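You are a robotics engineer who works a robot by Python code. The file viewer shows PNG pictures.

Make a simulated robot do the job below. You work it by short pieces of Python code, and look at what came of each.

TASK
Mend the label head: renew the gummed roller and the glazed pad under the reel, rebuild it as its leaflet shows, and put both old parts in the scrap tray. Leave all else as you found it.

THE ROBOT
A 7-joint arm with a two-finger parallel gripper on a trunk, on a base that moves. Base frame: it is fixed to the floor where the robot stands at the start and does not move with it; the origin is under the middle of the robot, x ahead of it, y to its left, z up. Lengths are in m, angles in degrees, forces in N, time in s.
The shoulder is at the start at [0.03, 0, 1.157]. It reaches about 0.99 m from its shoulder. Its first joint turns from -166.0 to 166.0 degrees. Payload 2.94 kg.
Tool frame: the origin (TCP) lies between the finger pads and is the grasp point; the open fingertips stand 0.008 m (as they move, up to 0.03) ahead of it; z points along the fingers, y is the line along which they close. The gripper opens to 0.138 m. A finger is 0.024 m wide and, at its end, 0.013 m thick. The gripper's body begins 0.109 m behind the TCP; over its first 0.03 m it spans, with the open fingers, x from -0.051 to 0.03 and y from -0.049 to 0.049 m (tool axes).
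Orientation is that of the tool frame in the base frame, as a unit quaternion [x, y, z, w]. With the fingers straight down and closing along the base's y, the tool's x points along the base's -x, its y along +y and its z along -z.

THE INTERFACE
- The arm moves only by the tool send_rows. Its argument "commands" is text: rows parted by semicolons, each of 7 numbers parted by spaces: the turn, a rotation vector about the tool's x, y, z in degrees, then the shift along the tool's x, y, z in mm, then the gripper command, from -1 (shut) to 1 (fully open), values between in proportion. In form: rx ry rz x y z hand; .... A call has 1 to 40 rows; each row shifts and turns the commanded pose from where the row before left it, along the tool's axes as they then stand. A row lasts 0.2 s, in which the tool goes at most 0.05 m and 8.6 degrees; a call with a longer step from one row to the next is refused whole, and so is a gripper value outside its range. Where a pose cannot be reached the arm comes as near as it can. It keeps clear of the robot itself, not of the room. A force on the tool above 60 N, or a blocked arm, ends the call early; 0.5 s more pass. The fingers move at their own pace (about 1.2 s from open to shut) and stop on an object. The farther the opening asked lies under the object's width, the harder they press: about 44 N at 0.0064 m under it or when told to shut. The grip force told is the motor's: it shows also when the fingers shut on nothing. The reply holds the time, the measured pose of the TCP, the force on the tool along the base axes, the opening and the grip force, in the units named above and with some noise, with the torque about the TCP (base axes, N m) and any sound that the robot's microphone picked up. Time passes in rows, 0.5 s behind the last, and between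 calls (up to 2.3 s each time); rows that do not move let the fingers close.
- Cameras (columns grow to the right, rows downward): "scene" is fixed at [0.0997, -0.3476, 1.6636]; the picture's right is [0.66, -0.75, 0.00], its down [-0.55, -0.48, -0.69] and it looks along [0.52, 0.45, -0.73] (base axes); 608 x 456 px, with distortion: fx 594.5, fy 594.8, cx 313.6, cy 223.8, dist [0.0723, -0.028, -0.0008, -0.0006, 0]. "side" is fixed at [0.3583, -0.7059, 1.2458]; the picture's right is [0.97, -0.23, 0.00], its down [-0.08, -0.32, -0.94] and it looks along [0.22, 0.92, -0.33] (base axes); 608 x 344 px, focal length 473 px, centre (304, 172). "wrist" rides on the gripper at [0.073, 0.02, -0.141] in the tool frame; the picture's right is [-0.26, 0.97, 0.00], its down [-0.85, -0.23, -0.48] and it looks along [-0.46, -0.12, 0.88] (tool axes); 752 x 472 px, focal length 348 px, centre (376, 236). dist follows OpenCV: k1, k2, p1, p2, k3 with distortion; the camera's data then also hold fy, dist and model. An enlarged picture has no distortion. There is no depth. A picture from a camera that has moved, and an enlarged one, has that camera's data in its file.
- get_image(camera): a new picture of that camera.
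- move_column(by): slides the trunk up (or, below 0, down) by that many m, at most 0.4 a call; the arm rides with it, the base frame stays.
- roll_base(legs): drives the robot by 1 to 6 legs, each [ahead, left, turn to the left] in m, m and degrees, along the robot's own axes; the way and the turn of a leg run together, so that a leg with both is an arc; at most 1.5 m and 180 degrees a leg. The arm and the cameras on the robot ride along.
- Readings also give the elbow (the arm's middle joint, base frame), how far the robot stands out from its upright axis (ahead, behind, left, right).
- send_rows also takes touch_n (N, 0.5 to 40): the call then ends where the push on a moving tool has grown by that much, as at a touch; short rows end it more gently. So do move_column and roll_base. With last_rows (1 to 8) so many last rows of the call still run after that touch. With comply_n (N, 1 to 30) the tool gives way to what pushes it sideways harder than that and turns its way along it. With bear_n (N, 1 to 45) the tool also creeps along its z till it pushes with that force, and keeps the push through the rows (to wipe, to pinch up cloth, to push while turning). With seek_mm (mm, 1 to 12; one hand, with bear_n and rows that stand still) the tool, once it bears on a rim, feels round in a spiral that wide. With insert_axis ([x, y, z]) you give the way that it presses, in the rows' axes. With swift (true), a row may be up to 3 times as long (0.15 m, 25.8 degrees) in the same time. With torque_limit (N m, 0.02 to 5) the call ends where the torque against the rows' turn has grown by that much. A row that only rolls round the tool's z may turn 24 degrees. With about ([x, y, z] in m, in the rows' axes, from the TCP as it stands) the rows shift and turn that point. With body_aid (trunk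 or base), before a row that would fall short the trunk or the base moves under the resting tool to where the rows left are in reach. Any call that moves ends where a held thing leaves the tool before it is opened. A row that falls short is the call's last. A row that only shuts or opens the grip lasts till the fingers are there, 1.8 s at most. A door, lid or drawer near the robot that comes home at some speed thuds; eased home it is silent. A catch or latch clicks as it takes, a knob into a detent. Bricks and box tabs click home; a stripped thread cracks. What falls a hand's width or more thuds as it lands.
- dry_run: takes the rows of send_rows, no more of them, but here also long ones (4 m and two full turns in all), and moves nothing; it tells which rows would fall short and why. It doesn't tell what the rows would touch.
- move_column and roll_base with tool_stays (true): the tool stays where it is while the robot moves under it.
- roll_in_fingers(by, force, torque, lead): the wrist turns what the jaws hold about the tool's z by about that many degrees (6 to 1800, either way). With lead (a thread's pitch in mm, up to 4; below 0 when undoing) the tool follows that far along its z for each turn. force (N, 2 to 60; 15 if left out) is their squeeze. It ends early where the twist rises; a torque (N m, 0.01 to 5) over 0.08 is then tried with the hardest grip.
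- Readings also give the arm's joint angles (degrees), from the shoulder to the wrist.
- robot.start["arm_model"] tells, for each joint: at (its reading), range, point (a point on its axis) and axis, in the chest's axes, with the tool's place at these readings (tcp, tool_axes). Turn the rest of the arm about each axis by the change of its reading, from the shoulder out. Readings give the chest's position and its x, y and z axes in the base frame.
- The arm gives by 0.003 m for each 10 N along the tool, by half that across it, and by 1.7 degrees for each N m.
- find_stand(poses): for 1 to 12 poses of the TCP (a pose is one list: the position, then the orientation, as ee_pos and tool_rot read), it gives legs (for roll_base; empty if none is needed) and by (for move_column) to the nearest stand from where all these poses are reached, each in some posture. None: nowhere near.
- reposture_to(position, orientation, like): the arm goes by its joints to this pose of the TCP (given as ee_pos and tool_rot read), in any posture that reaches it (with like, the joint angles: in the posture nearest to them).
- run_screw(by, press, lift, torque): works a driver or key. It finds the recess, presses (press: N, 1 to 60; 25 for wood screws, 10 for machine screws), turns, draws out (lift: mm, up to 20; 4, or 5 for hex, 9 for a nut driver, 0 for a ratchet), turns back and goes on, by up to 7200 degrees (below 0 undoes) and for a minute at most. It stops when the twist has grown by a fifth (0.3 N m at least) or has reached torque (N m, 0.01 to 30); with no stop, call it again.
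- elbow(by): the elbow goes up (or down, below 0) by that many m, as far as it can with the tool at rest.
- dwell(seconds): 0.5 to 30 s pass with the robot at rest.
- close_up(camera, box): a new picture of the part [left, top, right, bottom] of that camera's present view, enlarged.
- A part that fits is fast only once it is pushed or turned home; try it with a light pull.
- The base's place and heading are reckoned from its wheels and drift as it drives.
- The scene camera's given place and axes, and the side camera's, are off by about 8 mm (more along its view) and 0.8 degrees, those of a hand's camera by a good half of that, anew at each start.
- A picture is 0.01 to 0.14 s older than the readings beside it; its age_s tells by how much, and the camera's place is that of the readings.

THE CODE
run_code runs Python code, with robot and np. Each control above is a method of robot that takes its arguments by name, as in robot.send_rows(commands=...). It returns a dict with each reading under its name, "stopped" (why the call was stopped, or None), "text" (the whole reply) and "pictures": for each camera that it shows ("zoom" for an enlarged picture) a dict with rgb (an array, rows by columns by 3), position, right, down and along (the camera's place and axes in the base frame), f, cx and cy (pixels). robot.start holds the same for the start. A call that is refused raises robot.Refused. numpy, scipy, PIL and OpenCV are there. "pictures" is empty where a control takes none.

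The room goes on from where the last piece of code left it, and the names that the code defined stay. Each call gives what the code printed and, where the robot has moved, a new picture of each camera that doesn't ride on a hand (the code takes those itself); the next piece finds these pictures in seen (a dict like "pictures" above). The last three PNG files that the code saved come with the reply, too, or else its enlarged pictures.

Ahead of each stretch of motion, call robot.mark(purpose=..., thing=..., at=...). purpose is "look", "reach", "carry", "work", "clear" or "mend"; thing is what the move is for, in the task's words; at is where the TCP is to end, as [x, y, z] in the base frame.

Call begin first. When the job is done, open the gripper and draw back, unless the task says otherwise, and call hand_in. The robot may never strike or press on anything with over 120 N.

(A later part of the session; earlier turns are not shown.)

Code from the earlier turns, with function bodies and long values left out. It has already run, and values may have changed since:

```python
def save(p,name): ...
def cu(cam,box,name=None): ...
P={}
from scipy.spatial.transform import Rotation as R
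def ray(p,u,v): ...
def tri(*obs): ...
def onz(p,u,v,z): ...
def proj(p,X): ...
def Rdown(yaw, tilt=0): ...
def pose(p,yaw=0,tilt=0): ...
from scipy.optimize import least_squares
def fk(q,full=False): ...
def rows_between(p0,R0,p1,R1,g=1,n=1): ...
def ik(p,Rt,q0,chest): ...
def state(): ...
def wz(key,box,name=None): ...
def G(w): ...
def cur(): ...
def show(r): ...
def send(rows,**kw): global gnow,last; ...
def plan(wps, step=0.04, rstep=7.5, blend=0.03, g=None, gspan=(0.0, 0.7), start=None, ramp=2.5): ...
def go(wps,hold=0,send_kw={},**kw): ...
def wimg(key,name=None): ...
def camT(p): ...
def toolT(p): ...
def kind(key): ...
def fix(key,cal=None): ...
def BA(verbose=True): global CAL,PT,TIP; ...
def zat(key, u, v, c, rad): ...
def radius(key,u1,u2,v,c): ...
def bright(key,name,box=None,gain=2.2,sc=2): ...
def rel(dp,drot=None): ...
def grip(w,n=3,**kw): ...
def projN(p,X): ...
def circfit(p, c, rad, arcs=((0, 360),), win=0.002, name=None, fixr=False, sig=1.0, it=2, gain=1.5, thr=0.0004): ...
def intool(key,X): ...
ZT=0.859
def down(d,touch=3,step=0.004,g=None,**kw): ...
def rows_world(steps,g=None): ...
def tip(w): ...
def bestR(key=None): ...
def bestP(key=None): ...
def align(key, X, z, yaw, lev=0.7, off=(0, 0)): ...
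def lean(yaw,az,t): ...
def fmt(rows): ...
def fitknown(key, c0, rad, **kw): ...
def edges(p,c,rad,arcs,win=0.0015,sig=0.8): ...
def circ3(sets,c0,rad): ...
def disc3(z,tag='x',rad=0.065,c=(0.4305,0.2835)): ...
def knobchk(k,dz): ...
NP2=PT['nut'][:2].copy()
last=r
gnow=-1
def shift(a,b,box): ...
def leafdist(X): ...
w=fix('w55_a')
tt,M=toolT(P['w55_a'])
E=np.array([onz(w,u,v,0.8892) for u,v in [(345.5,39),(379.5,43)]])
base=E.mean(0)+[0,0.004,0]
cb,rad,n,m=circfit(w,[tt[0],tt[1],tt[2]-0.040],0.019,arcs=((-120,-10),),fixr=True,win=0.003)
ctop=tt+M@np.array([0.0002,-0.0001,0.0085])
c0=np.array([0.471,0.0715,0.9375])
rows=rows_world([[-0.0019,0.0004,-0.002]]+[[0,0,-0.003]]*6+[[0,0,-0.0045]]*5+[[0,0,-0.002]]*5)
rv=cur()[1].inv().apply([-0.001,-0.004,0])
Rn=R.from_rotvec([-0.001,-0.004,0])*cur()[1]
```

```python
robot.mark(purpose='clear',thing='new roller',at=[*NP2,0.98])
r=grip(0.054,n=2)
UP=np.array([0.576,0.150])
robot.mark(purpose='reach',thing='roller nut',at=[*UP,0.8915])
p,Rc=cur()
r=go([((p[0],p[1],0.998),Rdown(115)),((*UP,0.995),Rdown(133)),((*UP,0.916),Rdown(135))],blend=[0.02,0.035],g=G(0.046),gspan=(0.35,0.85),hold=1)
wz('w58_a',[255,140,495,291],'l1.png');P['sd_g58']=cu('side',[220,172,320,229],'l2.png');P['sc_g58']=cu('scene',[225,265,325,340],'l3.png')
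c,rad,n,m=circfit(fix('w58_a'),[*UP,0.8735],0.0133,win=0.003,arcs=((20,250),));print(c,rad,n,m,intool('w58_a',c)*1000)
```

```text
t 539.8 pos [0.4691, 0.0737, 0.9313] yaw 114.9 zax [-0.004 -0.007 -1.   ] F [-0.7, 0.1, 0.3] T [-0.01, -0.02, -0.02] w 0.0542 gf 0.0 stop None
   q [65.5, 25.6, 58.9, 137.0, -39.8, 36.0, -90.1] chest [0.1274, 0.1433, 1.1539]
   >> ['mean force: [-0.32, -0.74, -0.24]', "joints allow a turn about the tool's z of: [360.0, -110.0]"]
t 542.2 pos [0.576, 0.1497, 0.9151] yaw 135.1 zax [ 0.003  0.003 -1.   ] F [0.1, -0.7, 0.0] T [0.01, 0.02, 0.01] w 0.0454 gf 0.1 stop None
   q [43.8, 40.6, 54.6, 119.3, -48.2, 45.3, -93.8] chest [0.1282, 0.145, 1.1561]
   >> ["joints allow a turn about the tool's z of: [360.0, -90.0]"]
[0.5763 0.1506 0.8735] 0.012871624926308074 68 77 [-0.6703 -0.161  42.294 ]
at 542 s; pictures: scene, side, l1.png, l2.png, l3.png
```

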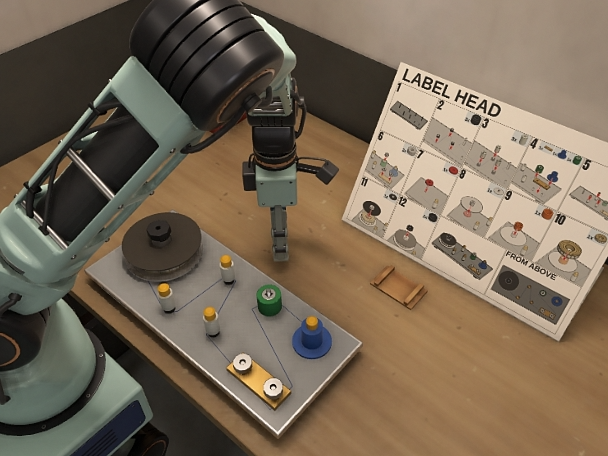

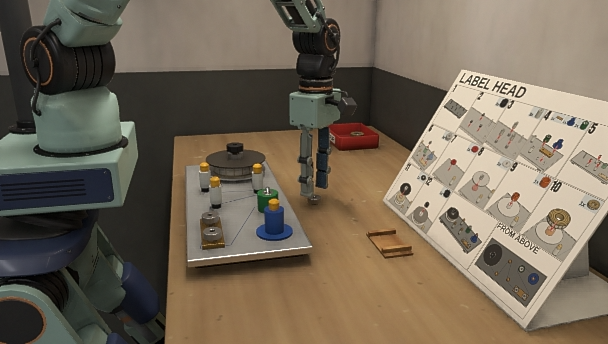

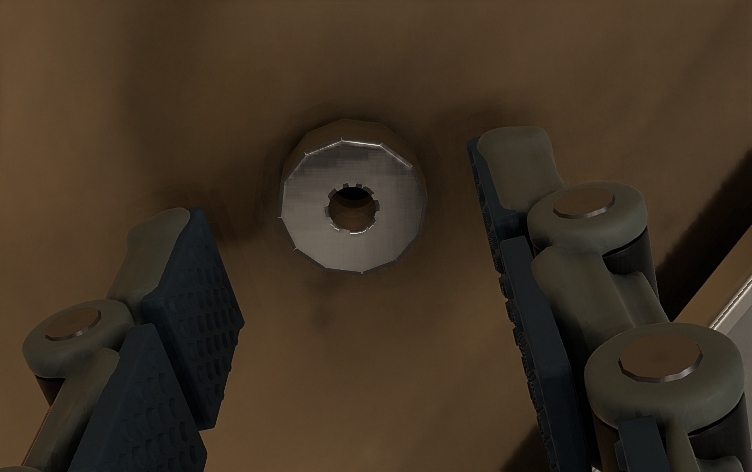

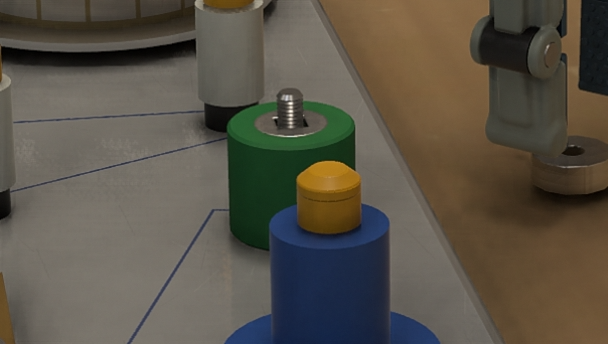

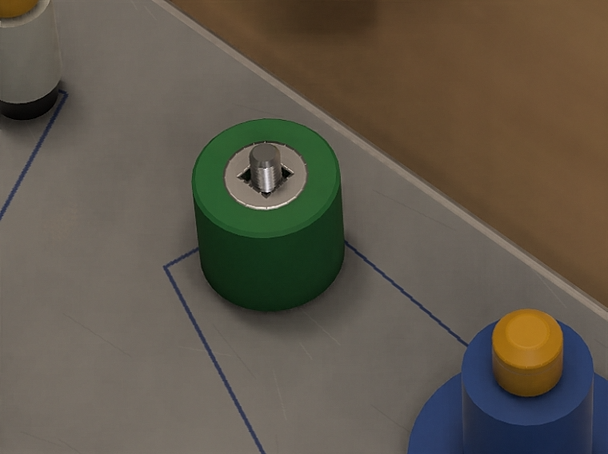

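```python
w=fix('w58_a');V=np.array([onz(w,u,v,0.8735) for u,v in [(305,154),(341,140),(381,146),(412,168),(426,203),(420,238),(395,262),(362,273),(325,268),(295,249),(280,218),(285,181)]])
c=V.mean(0);print(c,np.linalg.norm(V-c,axis=1).mean(),intool('w58_a',c)*1000)
a0=np.degrees(np.angle(np.mean(np.exp(12j*np.arctan2(*(V-c)[:,1::-1].T)))))/12
yaw=135+((a0+15-135)+15)%30-15;print(a0,yaw)
st,gl=align('w58_a',c,0.8922,yaw);print(st[0],gl[0],st[1].as_matrix()[:,2])
r=go([gl],start=st,step=0.014,g=G(0.037))
r=grip(0.019,n=3)
wz('w59_a',[255,140,495,291])
ch,rad,n,m=circfit(fix('w59_a'),c,0.0045,win=0.002);o=intool('w59_a',ch);print('hole in tool',o*1000,rad,n,m)
robot.mark(purpose='carry',thing='roller nut',at=[*NP2,0.961])
p,Rc=cur()
T=np.array([0.4688,0.0716])-Rdown(yaw).apply([o[0],o[1],0])[:2];print(T)
r=go([((p[0],p[1],0.998),Rdown(yaw)),((*T,0.998),Rdown(yaw)),((*T,0.970),Rdown(yaw))],blend=[0.03,0.018],hold=1,start=(bestP('w59_a'),bestR('w59_a')))
wz('w60_a',[255,140,495,291],'l1.png');P['sd_g60']=cu('side',[220,162,320,219],'l2.png');P['sc_g60']=cu('scene',[225,255,325,330],'l3.png')
```

```text
[0.576  0.1507 0.8735] 0.013469530375485253 [-0.9571 -0.0966 42.2928]
7.216496494290893 142.21649649429088
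[0.5762 0.1498 0.9154] [0.5758 0.1506 0.8922] [ 0.0047  0.0019 -1.    ]
t 543.8 pos [0.5748, 0.1502, 0.8926] yaw 142.6 zax [ 0.001  0.002 -1.   ] F [-0.1, -0.1, -0.1] T [0.0, 0.01, -0.02] w 0.0374 gf 0.0 stop None
   q [42.3, 43.8, 52.8, 119.5, -52.5, 43.8, -97.9] chest [0.1283, 0.145, 1.1561]
   >> ["joints allow a turn about the tool's z of: [360.0, -90.0]"]
t 545.0 pos [0.5748, 0.1501, 0.8926] yaw 142.6 zax [ 0.001  0.002 -1.   ] F [-0.1, -0.2, 0.1] T [0.01, -0.01, 0.0] w 0.0266 gf 42.2 stop None
   q [42.3, 43.8, 52.8, 119.5, -52.5, 43.9, -97.8] chest [0.1283, 0.145, 1.1561]
   >> ['mean force: [0.3, -0.19, 0.1]', "joints allow a turn about the tool's z of: [360.0, -90.0]"]
hole in tool [ 0.3315  0.0199 18.4609] 0.004444076009991103 119 120
[0.4686 0.0718]
t 547.0 pos [0.4947, 0.0937, 1.0004] yaw 141.8 zax [ 0.003  0.003 -1.   ] F [-1.1, -0.6, 0.6] T [0.01, -0.07, 0.02] w 0.019 gf 0.0 stop stopped in row 8: the held thing left the tool; the commanded pose is now the measured one
   q [77.2, 25.3, 78.5, 130.2, -33.2, 49.5, -118.6] chest [0.1274, 0.1447, 1.1547]
   >> ["joints allow a turn about the tool's z of: [320.0, -80.0]", 'stopped in row 8: the held thing left the tool; the commanded pose is now the measured one']
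at 547 s; pictures: scene, side, l1.png, l2.png, l3.png
```

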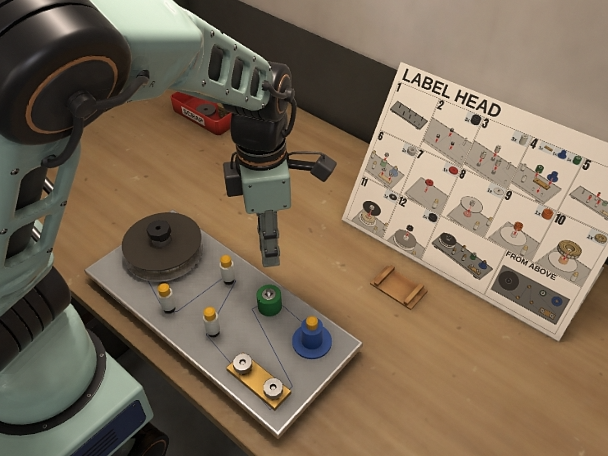

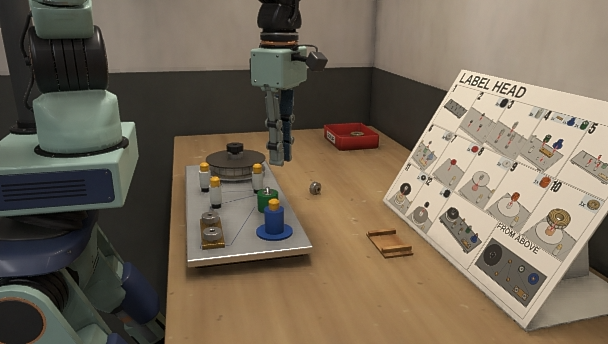

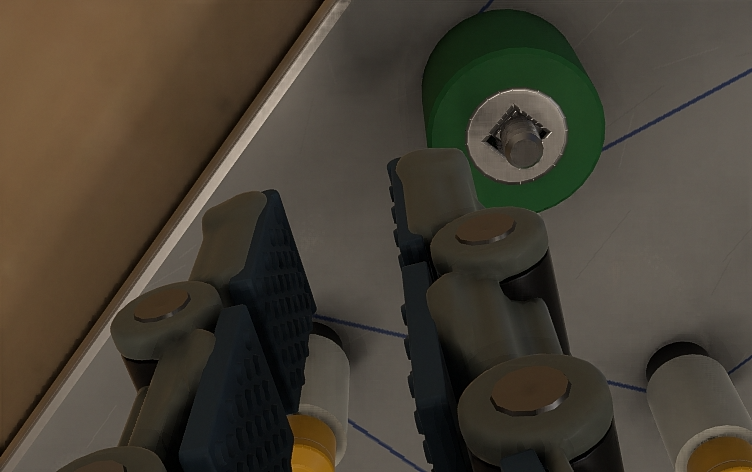

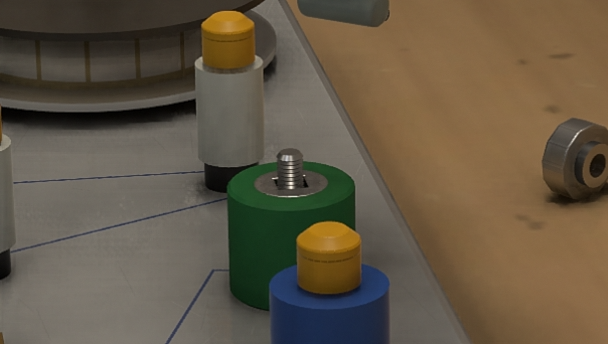

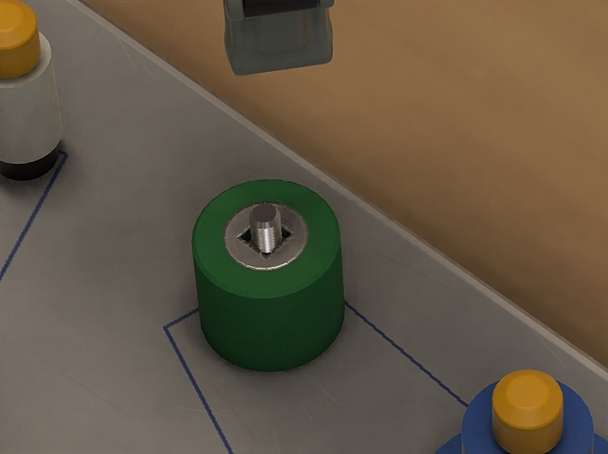

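```python
print(r['text'])
wimg('w61','l1.png');P['sd_n']=cu('side',[275,165,355,210],'l2.png');save(P['w59_a'],'l3.png')
```

```text
t: 547.0
ee_pos: [0.4947, 0.0937, 1.0004]
tool_rot: [0.945, -0.327, 0.001, -0.002]
wrist_force: [-1.1, -0.6, 0.6]
wrist_torque: [0.01, -0.07, 0.02]
width: 0.019
grasp_force: 0.0
joint angles: [77.2, 25.3, 78.5, 130.2, -33.2, 49.5, -118.6]
elbow: [0.2257, -0.0053, 1.4775]
joints allow a turn about the tool's z of: [320.0, -80.0]
trunk travel left (down, up): [-0.375, 0.079]
robot x, y, heading: [0.1248, 0.1436, 0.1]
stands out: [0.432, 0.283, 0.295, 0.283]
chest position: [0.1274, 0.1447, 1.1547]
chest axes: [[1.0, 0.0035, 0.0009], [-0.0035, 1.0, 0.0004], [-0.0009, -0.0004, 1.0]]
stopped in row 8: the held thing left the tool; the commanded pose is now the measured one
at 547 s; pictures: l1.png, l2.png, l3.png
```

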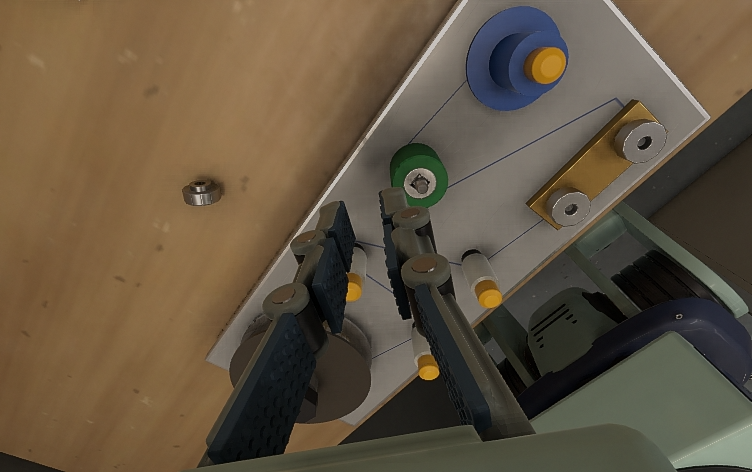

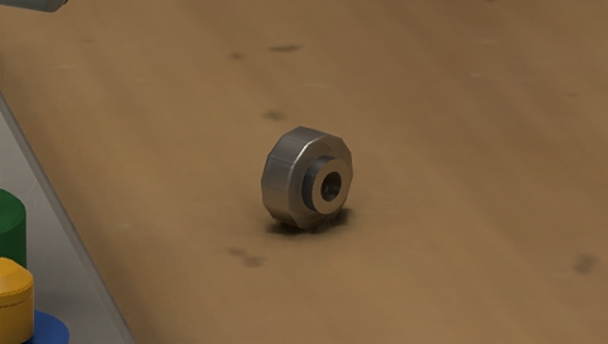

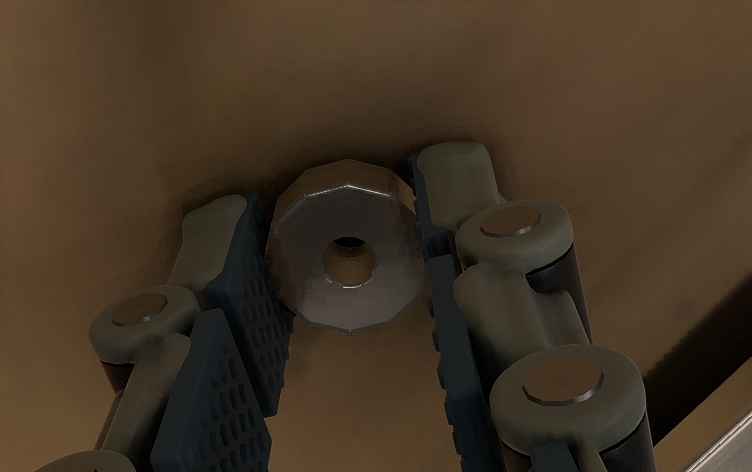

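```python
wz('w61_a',[162,167,242,217],'l1.png');bright('w61_a','l1.png',gain=1.6,sc=1)
P['sd_n2']=cu('side',[298,178,334,198]);bright('sd_n2','l2.png',gain=1.8,sc=1)
print(tri((fix('w61'),201.5,193),(fix('sd_n'),307,179)))
```

```text
(array([0.5903, 0.2019, 0.8697]), [0.0003, 0.0003])
at 547 s; pictures: l1.png, l2.png
```

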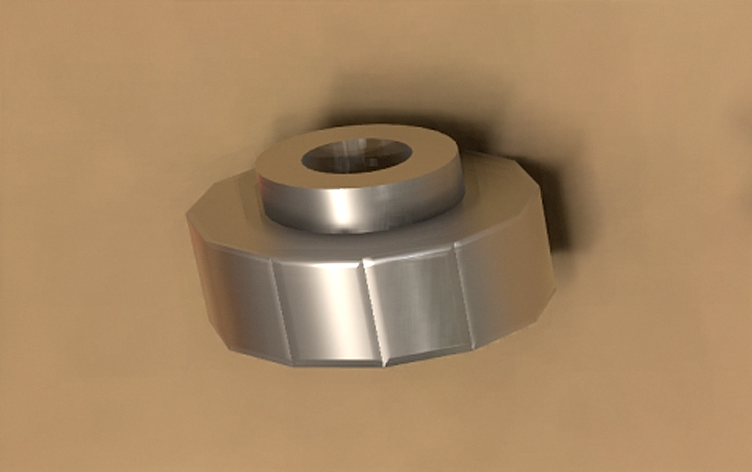

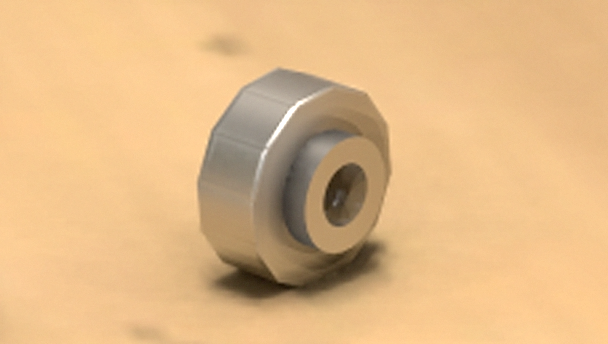

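```python
wa,sd=fix('w61_a'),fix('sd_n2')
cf,e=tri((wa,357.5,156),(sd,345.5,194));print('collar face',cf,e)
def model(x):
    c=x[:3];a=np.array([np.cos(x[3])*np.cos(x[4]),np.sin(x[3])*np.cos(x[4]),np.sin(x[4])]);b=np.cross([0,0,1.],a);b/=np.linalg.norm(b);u=np.cross(a,b)
    return c,a,b,u
def vert(x,k,side):
    c,a,b,u=model(x);t=x[5]+np.radians(30*k);return c+a*side*x[7]/2+x[6]*(np.cos(t)*u+np.sin(t)*b)
x0=np.array([0.5903,0.2019,0.8725,np.radians(-45),0,0,0.0137,0.0105,0.004])
vw=[((368,260),1),((384,366),-1),((271,261),1),((292,363),-1),((455,244),1),((473,349),-1),((187,216),1),((229,349),-1),((556,290),-1),((539,184),1)]
vs=[((281,68),-1),((333,84),1),((243,87),-1),((212,130),-1),((197,182),-1),((203,232),-1),((368,93),1),((388,127),1)]
def f(x):
    res=[]
    for cam,lst in [(wa,vw),(sd,vs)]:
        for uv,s_ in lst:
            d=[proj(cam,vert(x,k,s_))-uv for k in range(12)];res+=list(min(d,key=np.linalg.norm)/3)
    c,a,b,u=model(x);F=c+a*(x[7]/2+x[8])
    res+=list((proj(wa,F)-[357.5,156])/1.5)+list((proj(sd,F)-[345.5,194])/1.5)
    return np.array(res)
best=None
for az in (-55,-45,-35):
  for ph in (0,10,20):
    x0[3]=np.radians(az);x0[5]=np.radians(ph);x0[:3]=cf-0.0095*np.array([np.cos(x0[3]),np.sin(x0[3]),0])
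    s=least_squares(f,x0,x_scale=[.001]*3+[.05]*3+[.001]*3,loss='soft_l1')
    if best is None or s.cost<best.cost: best=s
x=best.x;print(x[:3],np.degrees(x[3:6]),x[6:]*1000,best.cost,best.fun.round(1))
NUT=x.copy()
```

```text
collar face [0.5951 0.1946 0.87  ] [0.0006, 0.0006]
[0.5895 0.2021 0.8699] [-56.3086   0.4686   7.524 ] [14.125   9.7723  4.1093] 30.69228037833902 [-2.  -0.3 -0.5 -0.6 -0.2 -0.9  0.1  0.2 -0.7 -0.1 -0.5 -0.5 -0.4 -1.1
 -0.2 -1.  -0.3 -1.1 -0.1  0.7 -4.  -0.2 -3.2  0.2 -3.6  0.3 -3.2  0.1
 -2.9  0.5 -3.3  0.1 -3.7 -0.5 -3.1 -1.2 -0.3 -0.5 -6.1  0.2]
at 547 s; pictures: none, as the robot has not moved
```

```python
AZ=-56.3;aN=np.array([np.cos(np.radians(AZ)),np.sin(np.radians(AZ)),0])
R1=lean(AZ+180,AZ,40);R2=lean(AZ+180,AZ,-50)
print(R1.as_matrix().round(3),R2.as_matrix().round(3))
NC=np.array([0.5895,0.2012,0.8728]);z1=R1.as_matrix()[:,2];z2=R2.as_matrix()[:,2]
tip1=NC+aN*0.001+[0,0,-0.0043];g1=tip1-z1*0.0297
pre=g1-z1*0.022+[0,0,0.010]
gnow=G(0.019)
rows=plan([((0.548,0.235,0.99),R1),(pre,None)],blend=0.035,g=G(0.048));rows+=[[0,0,0,0,0,0,rows[-1][6]]]
PL=np.array([0.575,0.34,ZT+0.0105]);g2=PL-z2*0.0297+z2*0.004
more=plan([(g1,R1)],start=(pre,R1))+plan([(g1+[0,0,0.05],R1),(g2+[0,0,0.05],R2),(g2,R2)],start=(g1,R1))
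print(len(rows),len(more),g1,g2)
print(robot.dry_run(commands=fmt(rows+more))['text'])
```

```text
[[ 0.425 -0.832  0.357]
 [-0.637 -0.555 -0.535]
 [ 0.643  0.    -0.766]] [[ 0.357 -0.832 -0.425]
 [-0.535 -0.555  0.637]
 [-0.766 -0.    -0.643]]
11 20 [0.5795 0.2163 0.8913] [0.5859 0.3236 0.886 ]
every row is in reach
at 547 s; pictures: scene, side
```

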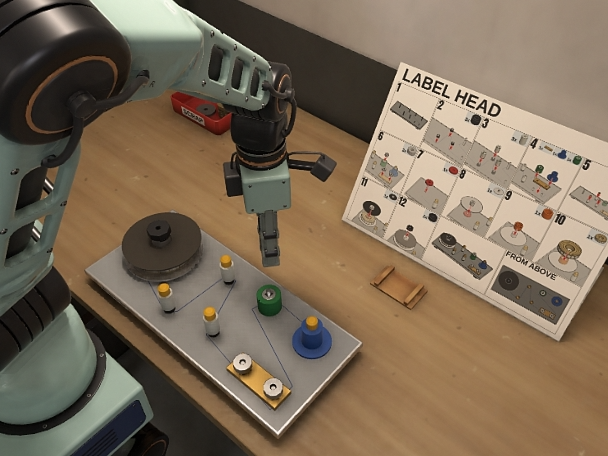

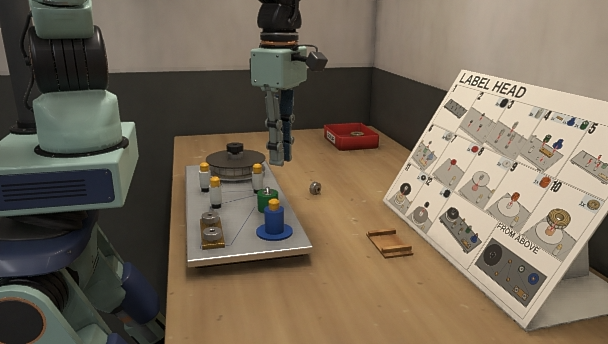

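```python
robot.mark(purpose='mend',thing='roller nut',at=list(map(float,g1)))
r=send(rows)
wz('w62_a',[285,130,465,243],'l1.png');P['sd_g62']=cu('side',[220,120,360,199],'l2.png');P['sc_g62']=cu('scene',[170,150,330,270],'l3.png')
print(last['elbow'])
```

```text
t 549.3 pos [0.5728, 0.2273, 0.9168] yaw 123.7 zax [ 0.356 -0.537 -0.765] F [-1.5, -0.1, -0.1] T [0.02, 0.02, -0.04] w 0.048 gf 0.1 stop None
   q [0.6, 42.7, 42.5, 124.1, -81.2, 69.1, -23.6] chest [0.1276, 0.1447, 1.1545]
   >> ["joints allow a turn about the tool's z of: [200.0, -150.0]"]
[0.4171, 0.1657, 1.4005]
at 549 s; pictures: scene, side, l1.png, l2.png, l3.png
```

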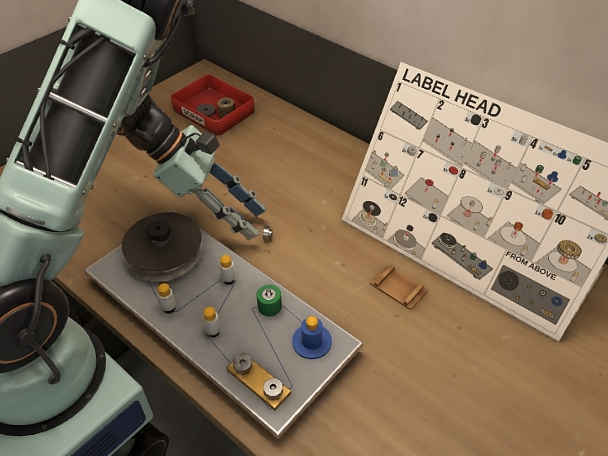

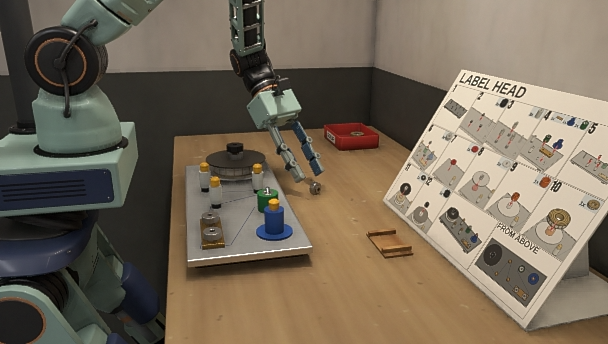

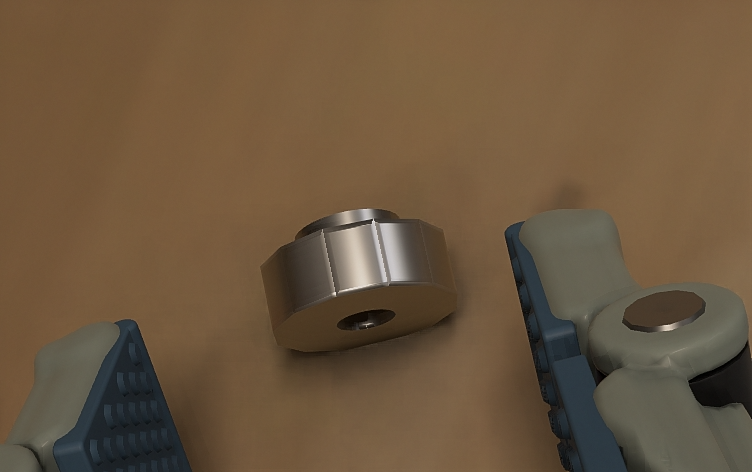

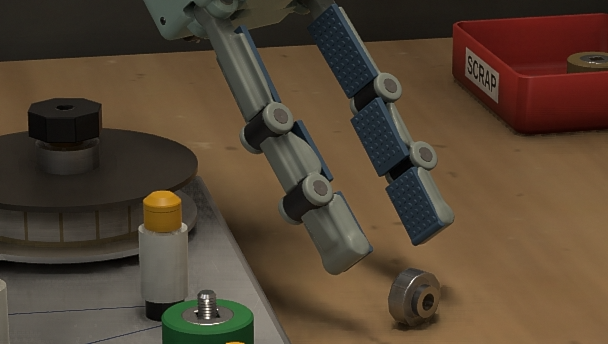

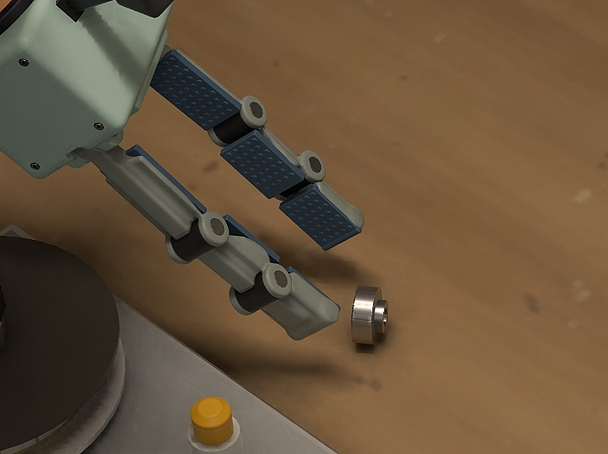

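```python
wa=fix('w62_a')
vw=[((323,231),1),((373,221),1),((418,220),1),((442,230),1),((261,267),1),((335,294),-1),((388,284),-1),((435,284),-1),((458,292),-1),((275,327),-1)]
def f(y):
    x=np.array([y[0],y[1],y[2],y[3],0,y[4],y[5],y[6],0.004]);res=[]
    for uv,s_ in vw:
        d=[proj(wa,vert(x,k,s_))-uv for k in range(12)];res+=list(min(d,key=np.linalg.norm)/2)
    c,a,b,u=model(x);res+=list((proj(wa,c-a*x[7]/2)-[366,320])/2)
    res+=[(y[2]-0.8728)/0.0005]
    return np.array(res)
s=least_squares(f,[*NC,np.radians(AZ),np.radians(7.5),0.0137,0.0102],x_scale=[.001]*3+[.05]*2+[.001]*2,loss='soft_l1')
y=s.x;print(y[:3],np.degrees(y[3:5]),y[5:]*1000,s.fun.round(1))
print('in tool',intool('w62_a',y[:3])*1000,toolT(P['w62_a'])[0])
print('fixed',tri((fix('sc_g62'),366,315),(fix('sd_g62'),411,297)))
```

```text
[0.5896 0.1974 0.8728] [-56.2519   8.1564] [13.8069  9.472 ] [-0.  -0.4  0.5 -0.6  0.2  0.1  0.6  0.3  0.3  0.3  0.6  0.4 -0.2  0.1
 -1.4 -0.3 -0.6  0.  -0.7  1.2  0.2 -1.  -0. ]
in tool [-1.9586  1.7661 55.6602] [0.5722 0.2272 0.9166]
fixed (array([0.5885, 0.1984, 0.8719]), [0.0006, 0.0006])
at 549 s; pictures: none, as the robot has not moved
```

```python
Rb=bestR('w62_a');pb=bestP('w62_a');Nw=pb+Rb.apply(intool('w62_a',y[:3]));print(Nw)
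tip1=Nw+aN*0.001;tip1[2]=ZT+0.0087+0.003;g1=tip1-z1*0.0297;print(g1)
r=go([(g1,R1)],start=(pb,Rb),step=0.012,g=G(0.042))
r=send(rows_world([[0,0,-0.0015]]*6)+rows_world([[0,0,0.0012]]),touch_n=2.5,last_rows=1)
wz('w63_a',[285,160,465,273],'l1.png');P['sd_g63']=cu('side',[265,150,355,201],'l2.png');P['sc_g63']=cu('scene',[215,195,305,262],'l3.png')
```

```text
[0.59   0.1976 0.8729]
[0.5799 0.2126 0.8935]
t 551.0 pos [0.58, 0.2126, 0.8938] yaw 123.5 zax [ 0.359 -0.535 -0.765] F [0.3, 0.2, 0.1] T [0.01, -0.01, -0.04] w 0.0421 gf 0.0 stop None
   q [1.1, 45.1, 39.6, 124.4, -85.5, 67.1, -21.2] chest [0.1276, 0.1447, 1.1545]
   >> ["joints allow a turn about the tool's z of: [190.0, -150.0]"]
t 552.9 pos [0.5804, 0.2123, 0.8914] yaw 123.5 zax [ 0.359 -0.535 -0.765] F [0.2, 1.1, 0.2] T [0.0, -0.02, 0.01] w 0.0421 gf 0.1 stop None
   q [0.9, 45.5, 39.3, 124.3, -85.8, 67.0, -21.0] chest [0.1275, 0.1447, 1.1545]
   >> ["joints allow a turn about the tool's z of: [190.0, -150.0]", 'a touch in row 5; it went on from row 7']
at 553 s; pictures: scene, side, l1.png, l2.png, l3.png
```

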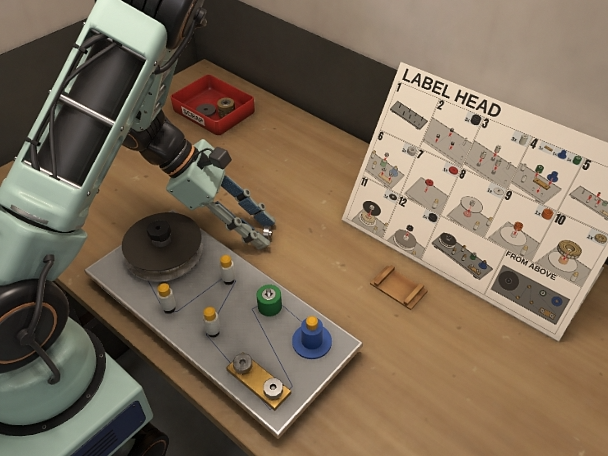

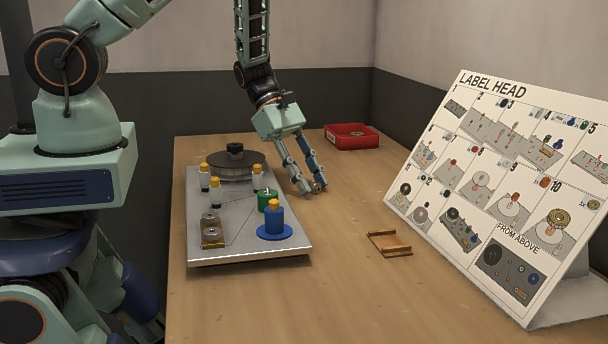

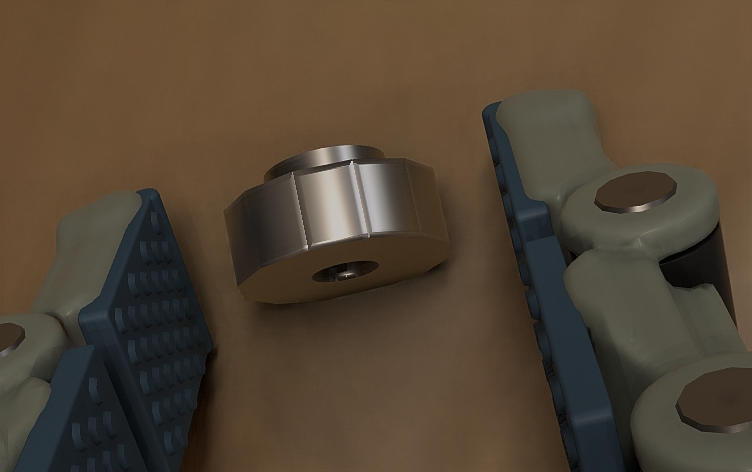

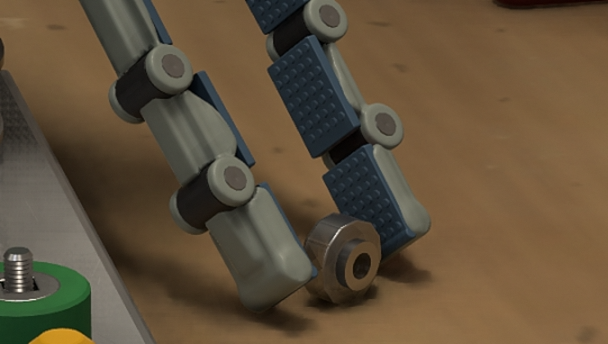

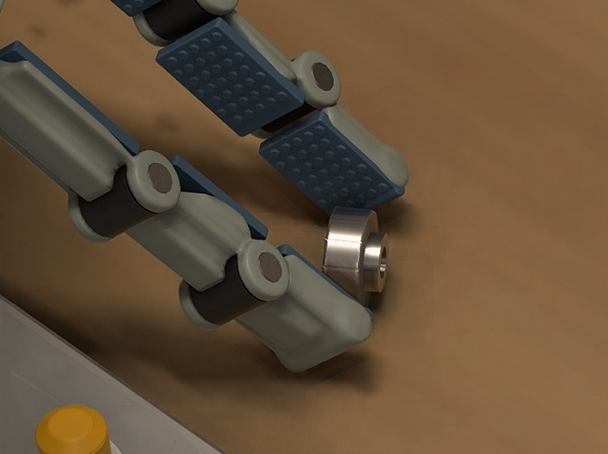

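```python
r=send([[0,0,0,0,0,0,G(w_)] for w_ in (0.036,0.031,0.026,0.019,0.019)])
wz('w64_a',[285,160,465,273],'l1.png');P['sd_g64']=cu('side',[265,150,355,201],'l2.png');P['sc_g64']=cu('scene',[215,195,305,262],'l3.png')
```

```text
t 555.1 pos [0.5805, 0.2123, 0.8914] yaw 123.5 zax [ 0.359 -0.535 -0.765] F [-0.1, 0.9, 0.6] T [-0.04, -0.01, -0.02] w 0.026 gf 41.1 stop None
   q [0.9, 45.5, 39.3, 124.3, -85.8, 67.0, -21.0] chest [0.1276, 0.1447, 1.1545]
   >> ['mean force: [0.15, 0.06, -0.07]', "joints allow a turn about the tool's z of: [190.0, -150.0]"]
at 555 s; pictures: scene, side, l1.png, l2.png, l3.png
```

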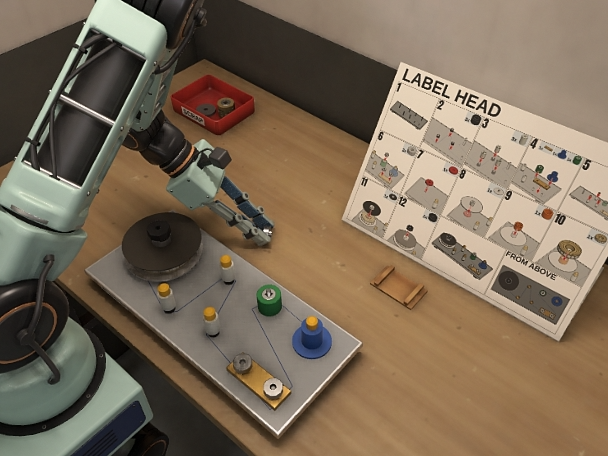

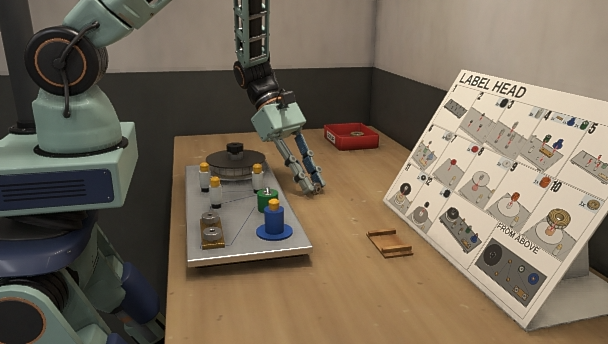

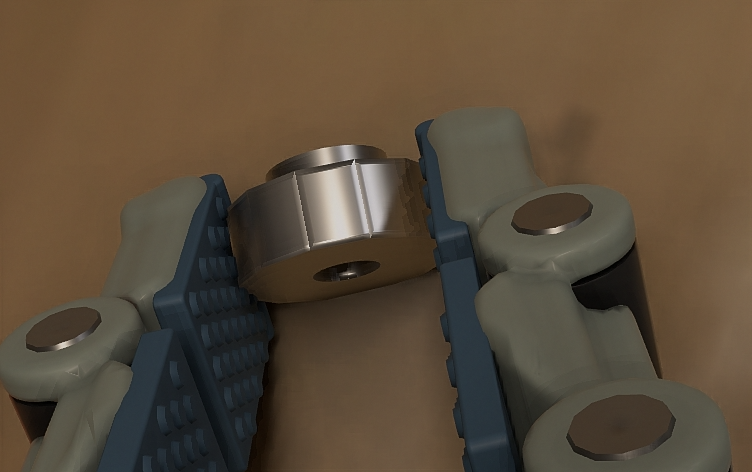

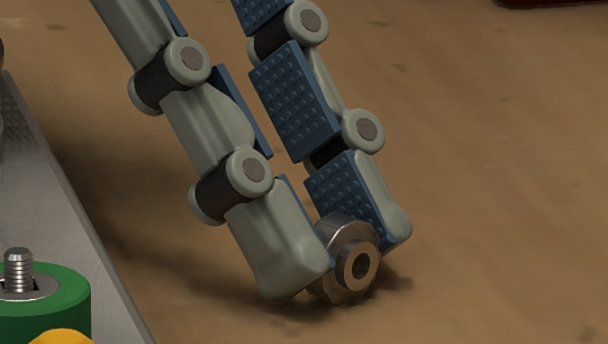

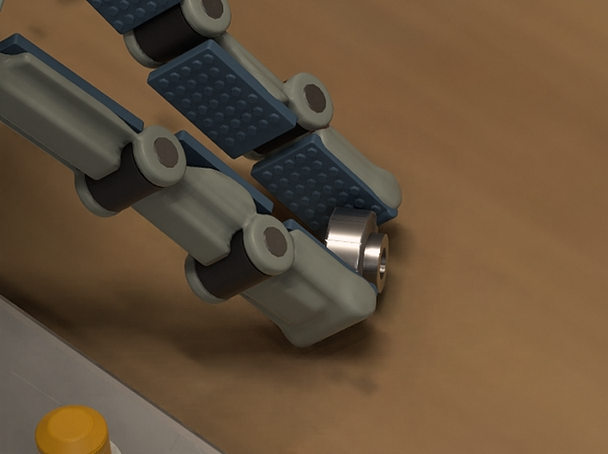

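```python
p,Rc=cur()
robot.mark(purpose='mend',thing='roller nut',at=list(map(float,g2)))
rows=plan([(p+[0.002,0,0.028],R1),(g2+[0,0,0.035],R2),(g2+[0,0,0.010],R2)],blend=[0.015,0.015],step=0.02,rstep=6)
print(len(rows),robot.dry_run(commands=fmt(rows))['text'])
r=send(rows)
wz('w65_a',[285,160,465,273],'l1.png');P['sd_g65']=cu('side',[250,130,350,187],'l2.png');P['sc_g65']=cu('scene',[170,160,270,235],'l3.png')
```

```text
20 every row is in reach
t 559.6 pos [0.5843, 0.3238, 0.8961] yaw 123.8 zax [-0.427  0.638 -0.64 ] F [0.0, -0.2, -1.0] T [-0.02, -0.03, 0.0] w 0.026 gf 41.2 stop None
   q [40.8, 82.3, 68.9, 90.0, -27.4, 67.4, -99.1] chest [0.1272, 0.1458, 1.1558]
   >> ["joints allow a turn about the tool's z of: [330.0, -90.0]"]
at 560 s; pictures: scene, side, l1.png, l2.png, l3.png
```

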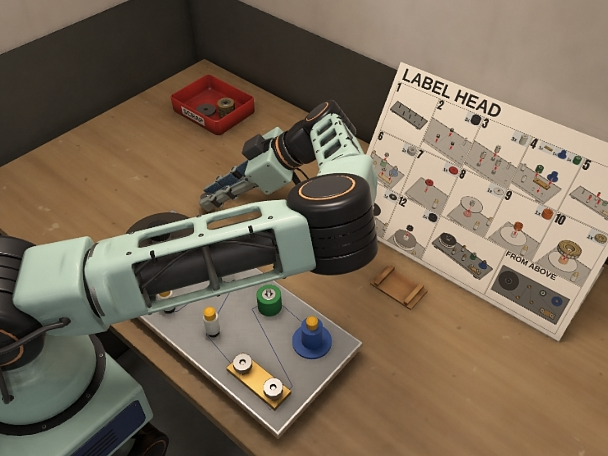

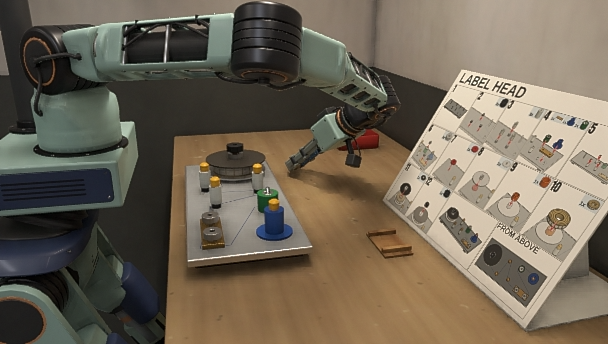

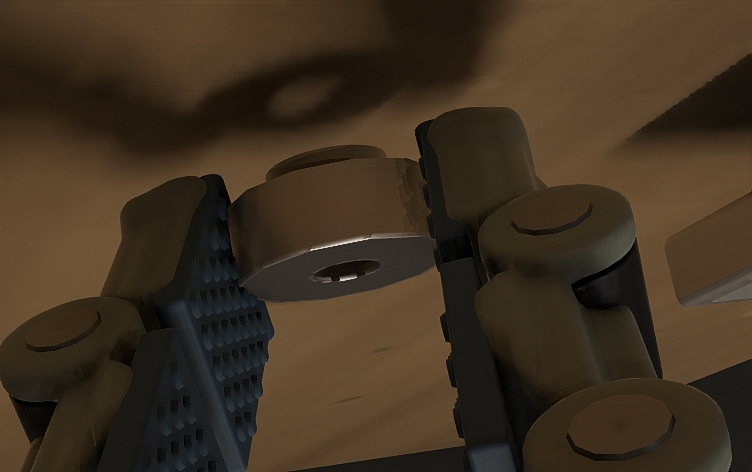

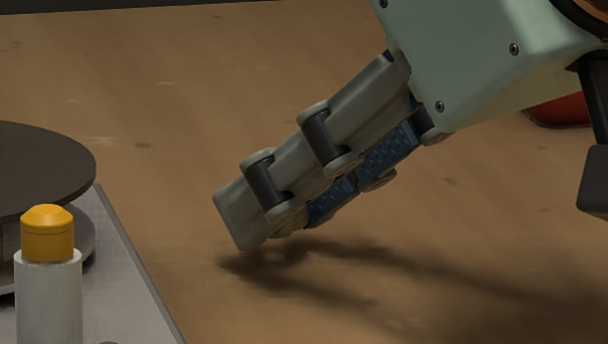

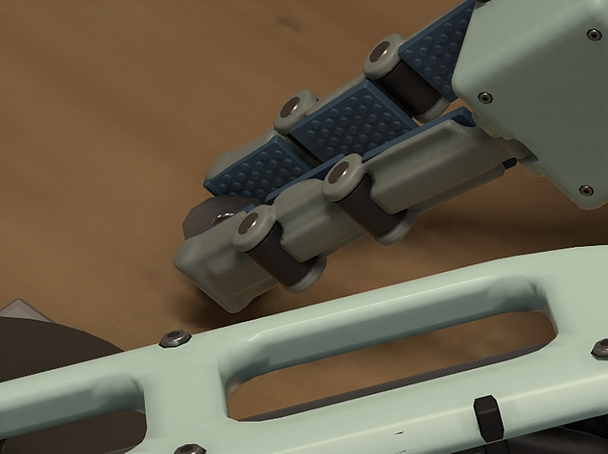

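```python
print(last['elbow'])
r=down(0.016,touch=2.5,step=0.002)
wz('w66_a',[285,160,465,273],'l1.png')
r=send([[0,0,0,0,0,0,G(w_)] for w_ in (0.027,0.033,0.040,0.046)])
wz('w67_a',[285,160,465,273],'l2.png');P['sc_g67']=cu('scene',[170,160,270,235],'l3.png')
```

```text
[0.4507, -0.0647, 1.1895]
t 561.5 pos [0.5848, 0.3256, 0.8888] yaw 123.8 zax [-0.427  0.638 -0.64 ] F [0.0, 1.1, 1.1] T [-0.03, 0.03, 0.01] w 0.026 gf 40.5 stop stopped in row 7: the force on the tool changed by as much as was asked; the commanded pose now lies on the row's line, as far along as the tool got
   q [40.7, 82.8, 68.6, 89.9, -27.7, 67.1, -99.3] chest [0.1275, 0.1449, 1.1511]
   >> ["joints allow a turn about the tool's z of: [330.0, -90.0]", "stopped in row 7: the force on the tool changed by as much as was asked; the commanded pose now lies on the row's line, as far along as the tool got"]
t 563.0 pos [0.5847, 0.3254, 0.8891] yaw 123.9 zax [-0.429  0.639 -0.639] F [0.1, -0.3, 0.6] T [0.04, -0.01, 0.0] w 0.0465 gf 0.1 stop None
   q [40.7, 82.8, 68.6, 89.8, -27.7, 67.2, -99.3] chest [0.1276, 0.1449, 1.1511]
   >> ['mean force: [0.3, 0.09, 0.26]', "joints allow a turn about the tool's z of: [330.0, -90.0]"]
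at 563 s; pictures: scene, side, l1.png, l2.png, l3.png
```

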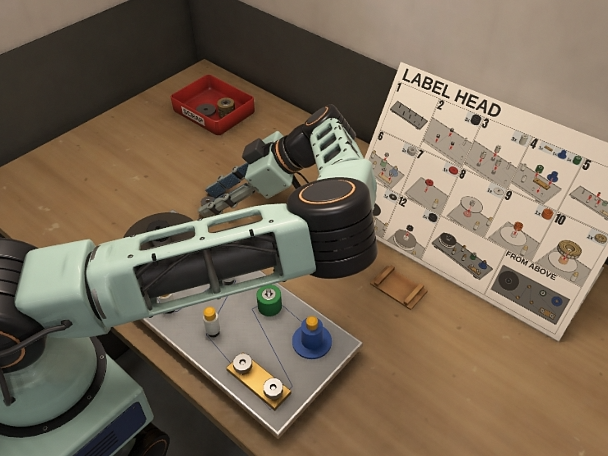

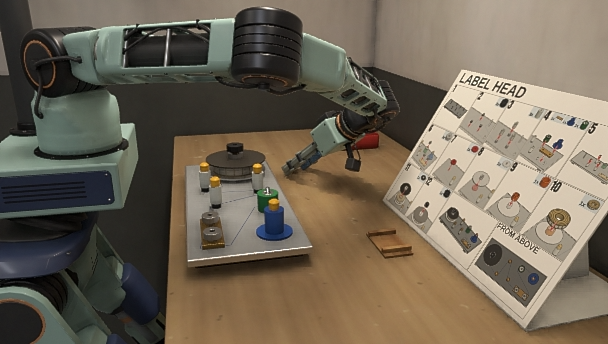

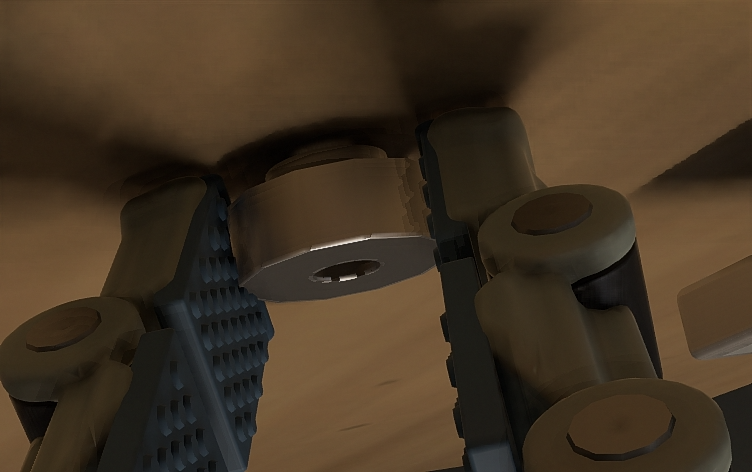

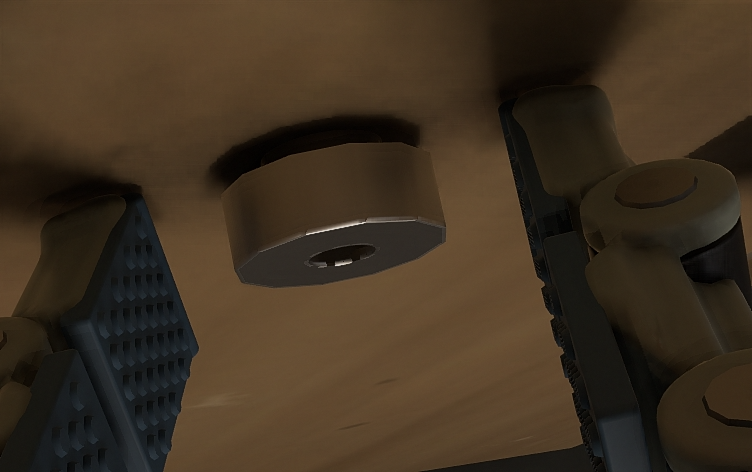

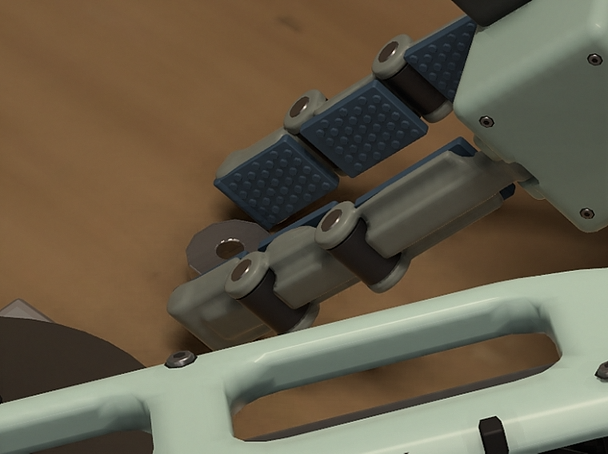

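```python
UP=onz(fix('sc_g67'),229,248,0.8735)[:2];print(UP)
robot.mark(purpose='mend',thing='roller nut',at=[*UP,0.892])
p,Rc=cur()
rows=plan([(p+[0,0,0.018],lean(AZ+180,AZ,-46)),((*UP,0.918),Rdown(AZ+180))],blend=0.008,step=0.02,rstep=6);rows+=[[0,0,0,0,0,0,gnow]]
print(len(rows),robot.dry_run(commands=fmt(rows))['text'])
r=send(rows);print(last['elbow'])
wz('w68_a',[255,140,495,291],'l1.png')
```

```text
[0.574  0.3399]
12 every row is in reach
t 565.6 pos [0.5739, 0.3395, 0.917] yaw 123.7 zax [ 0.002 -0.001 -1.   ] F [0.5, 0.9, -0.5] T [-0.04, -0.01, 0.0] w 0.0465 gf 0.0 stop None
   q [17.2, 45.5, 55.5, 110.5, -49.0, 51.3, -59.5] chest [0.1275, 0.145, 1.1511]
   >> ["joints allow a turn about the tool's z of: [320.0, -120.0]"]
[0.4223, 0.0904, 1.3885]
at 566 s; pictures: scene, side, l1.png
```

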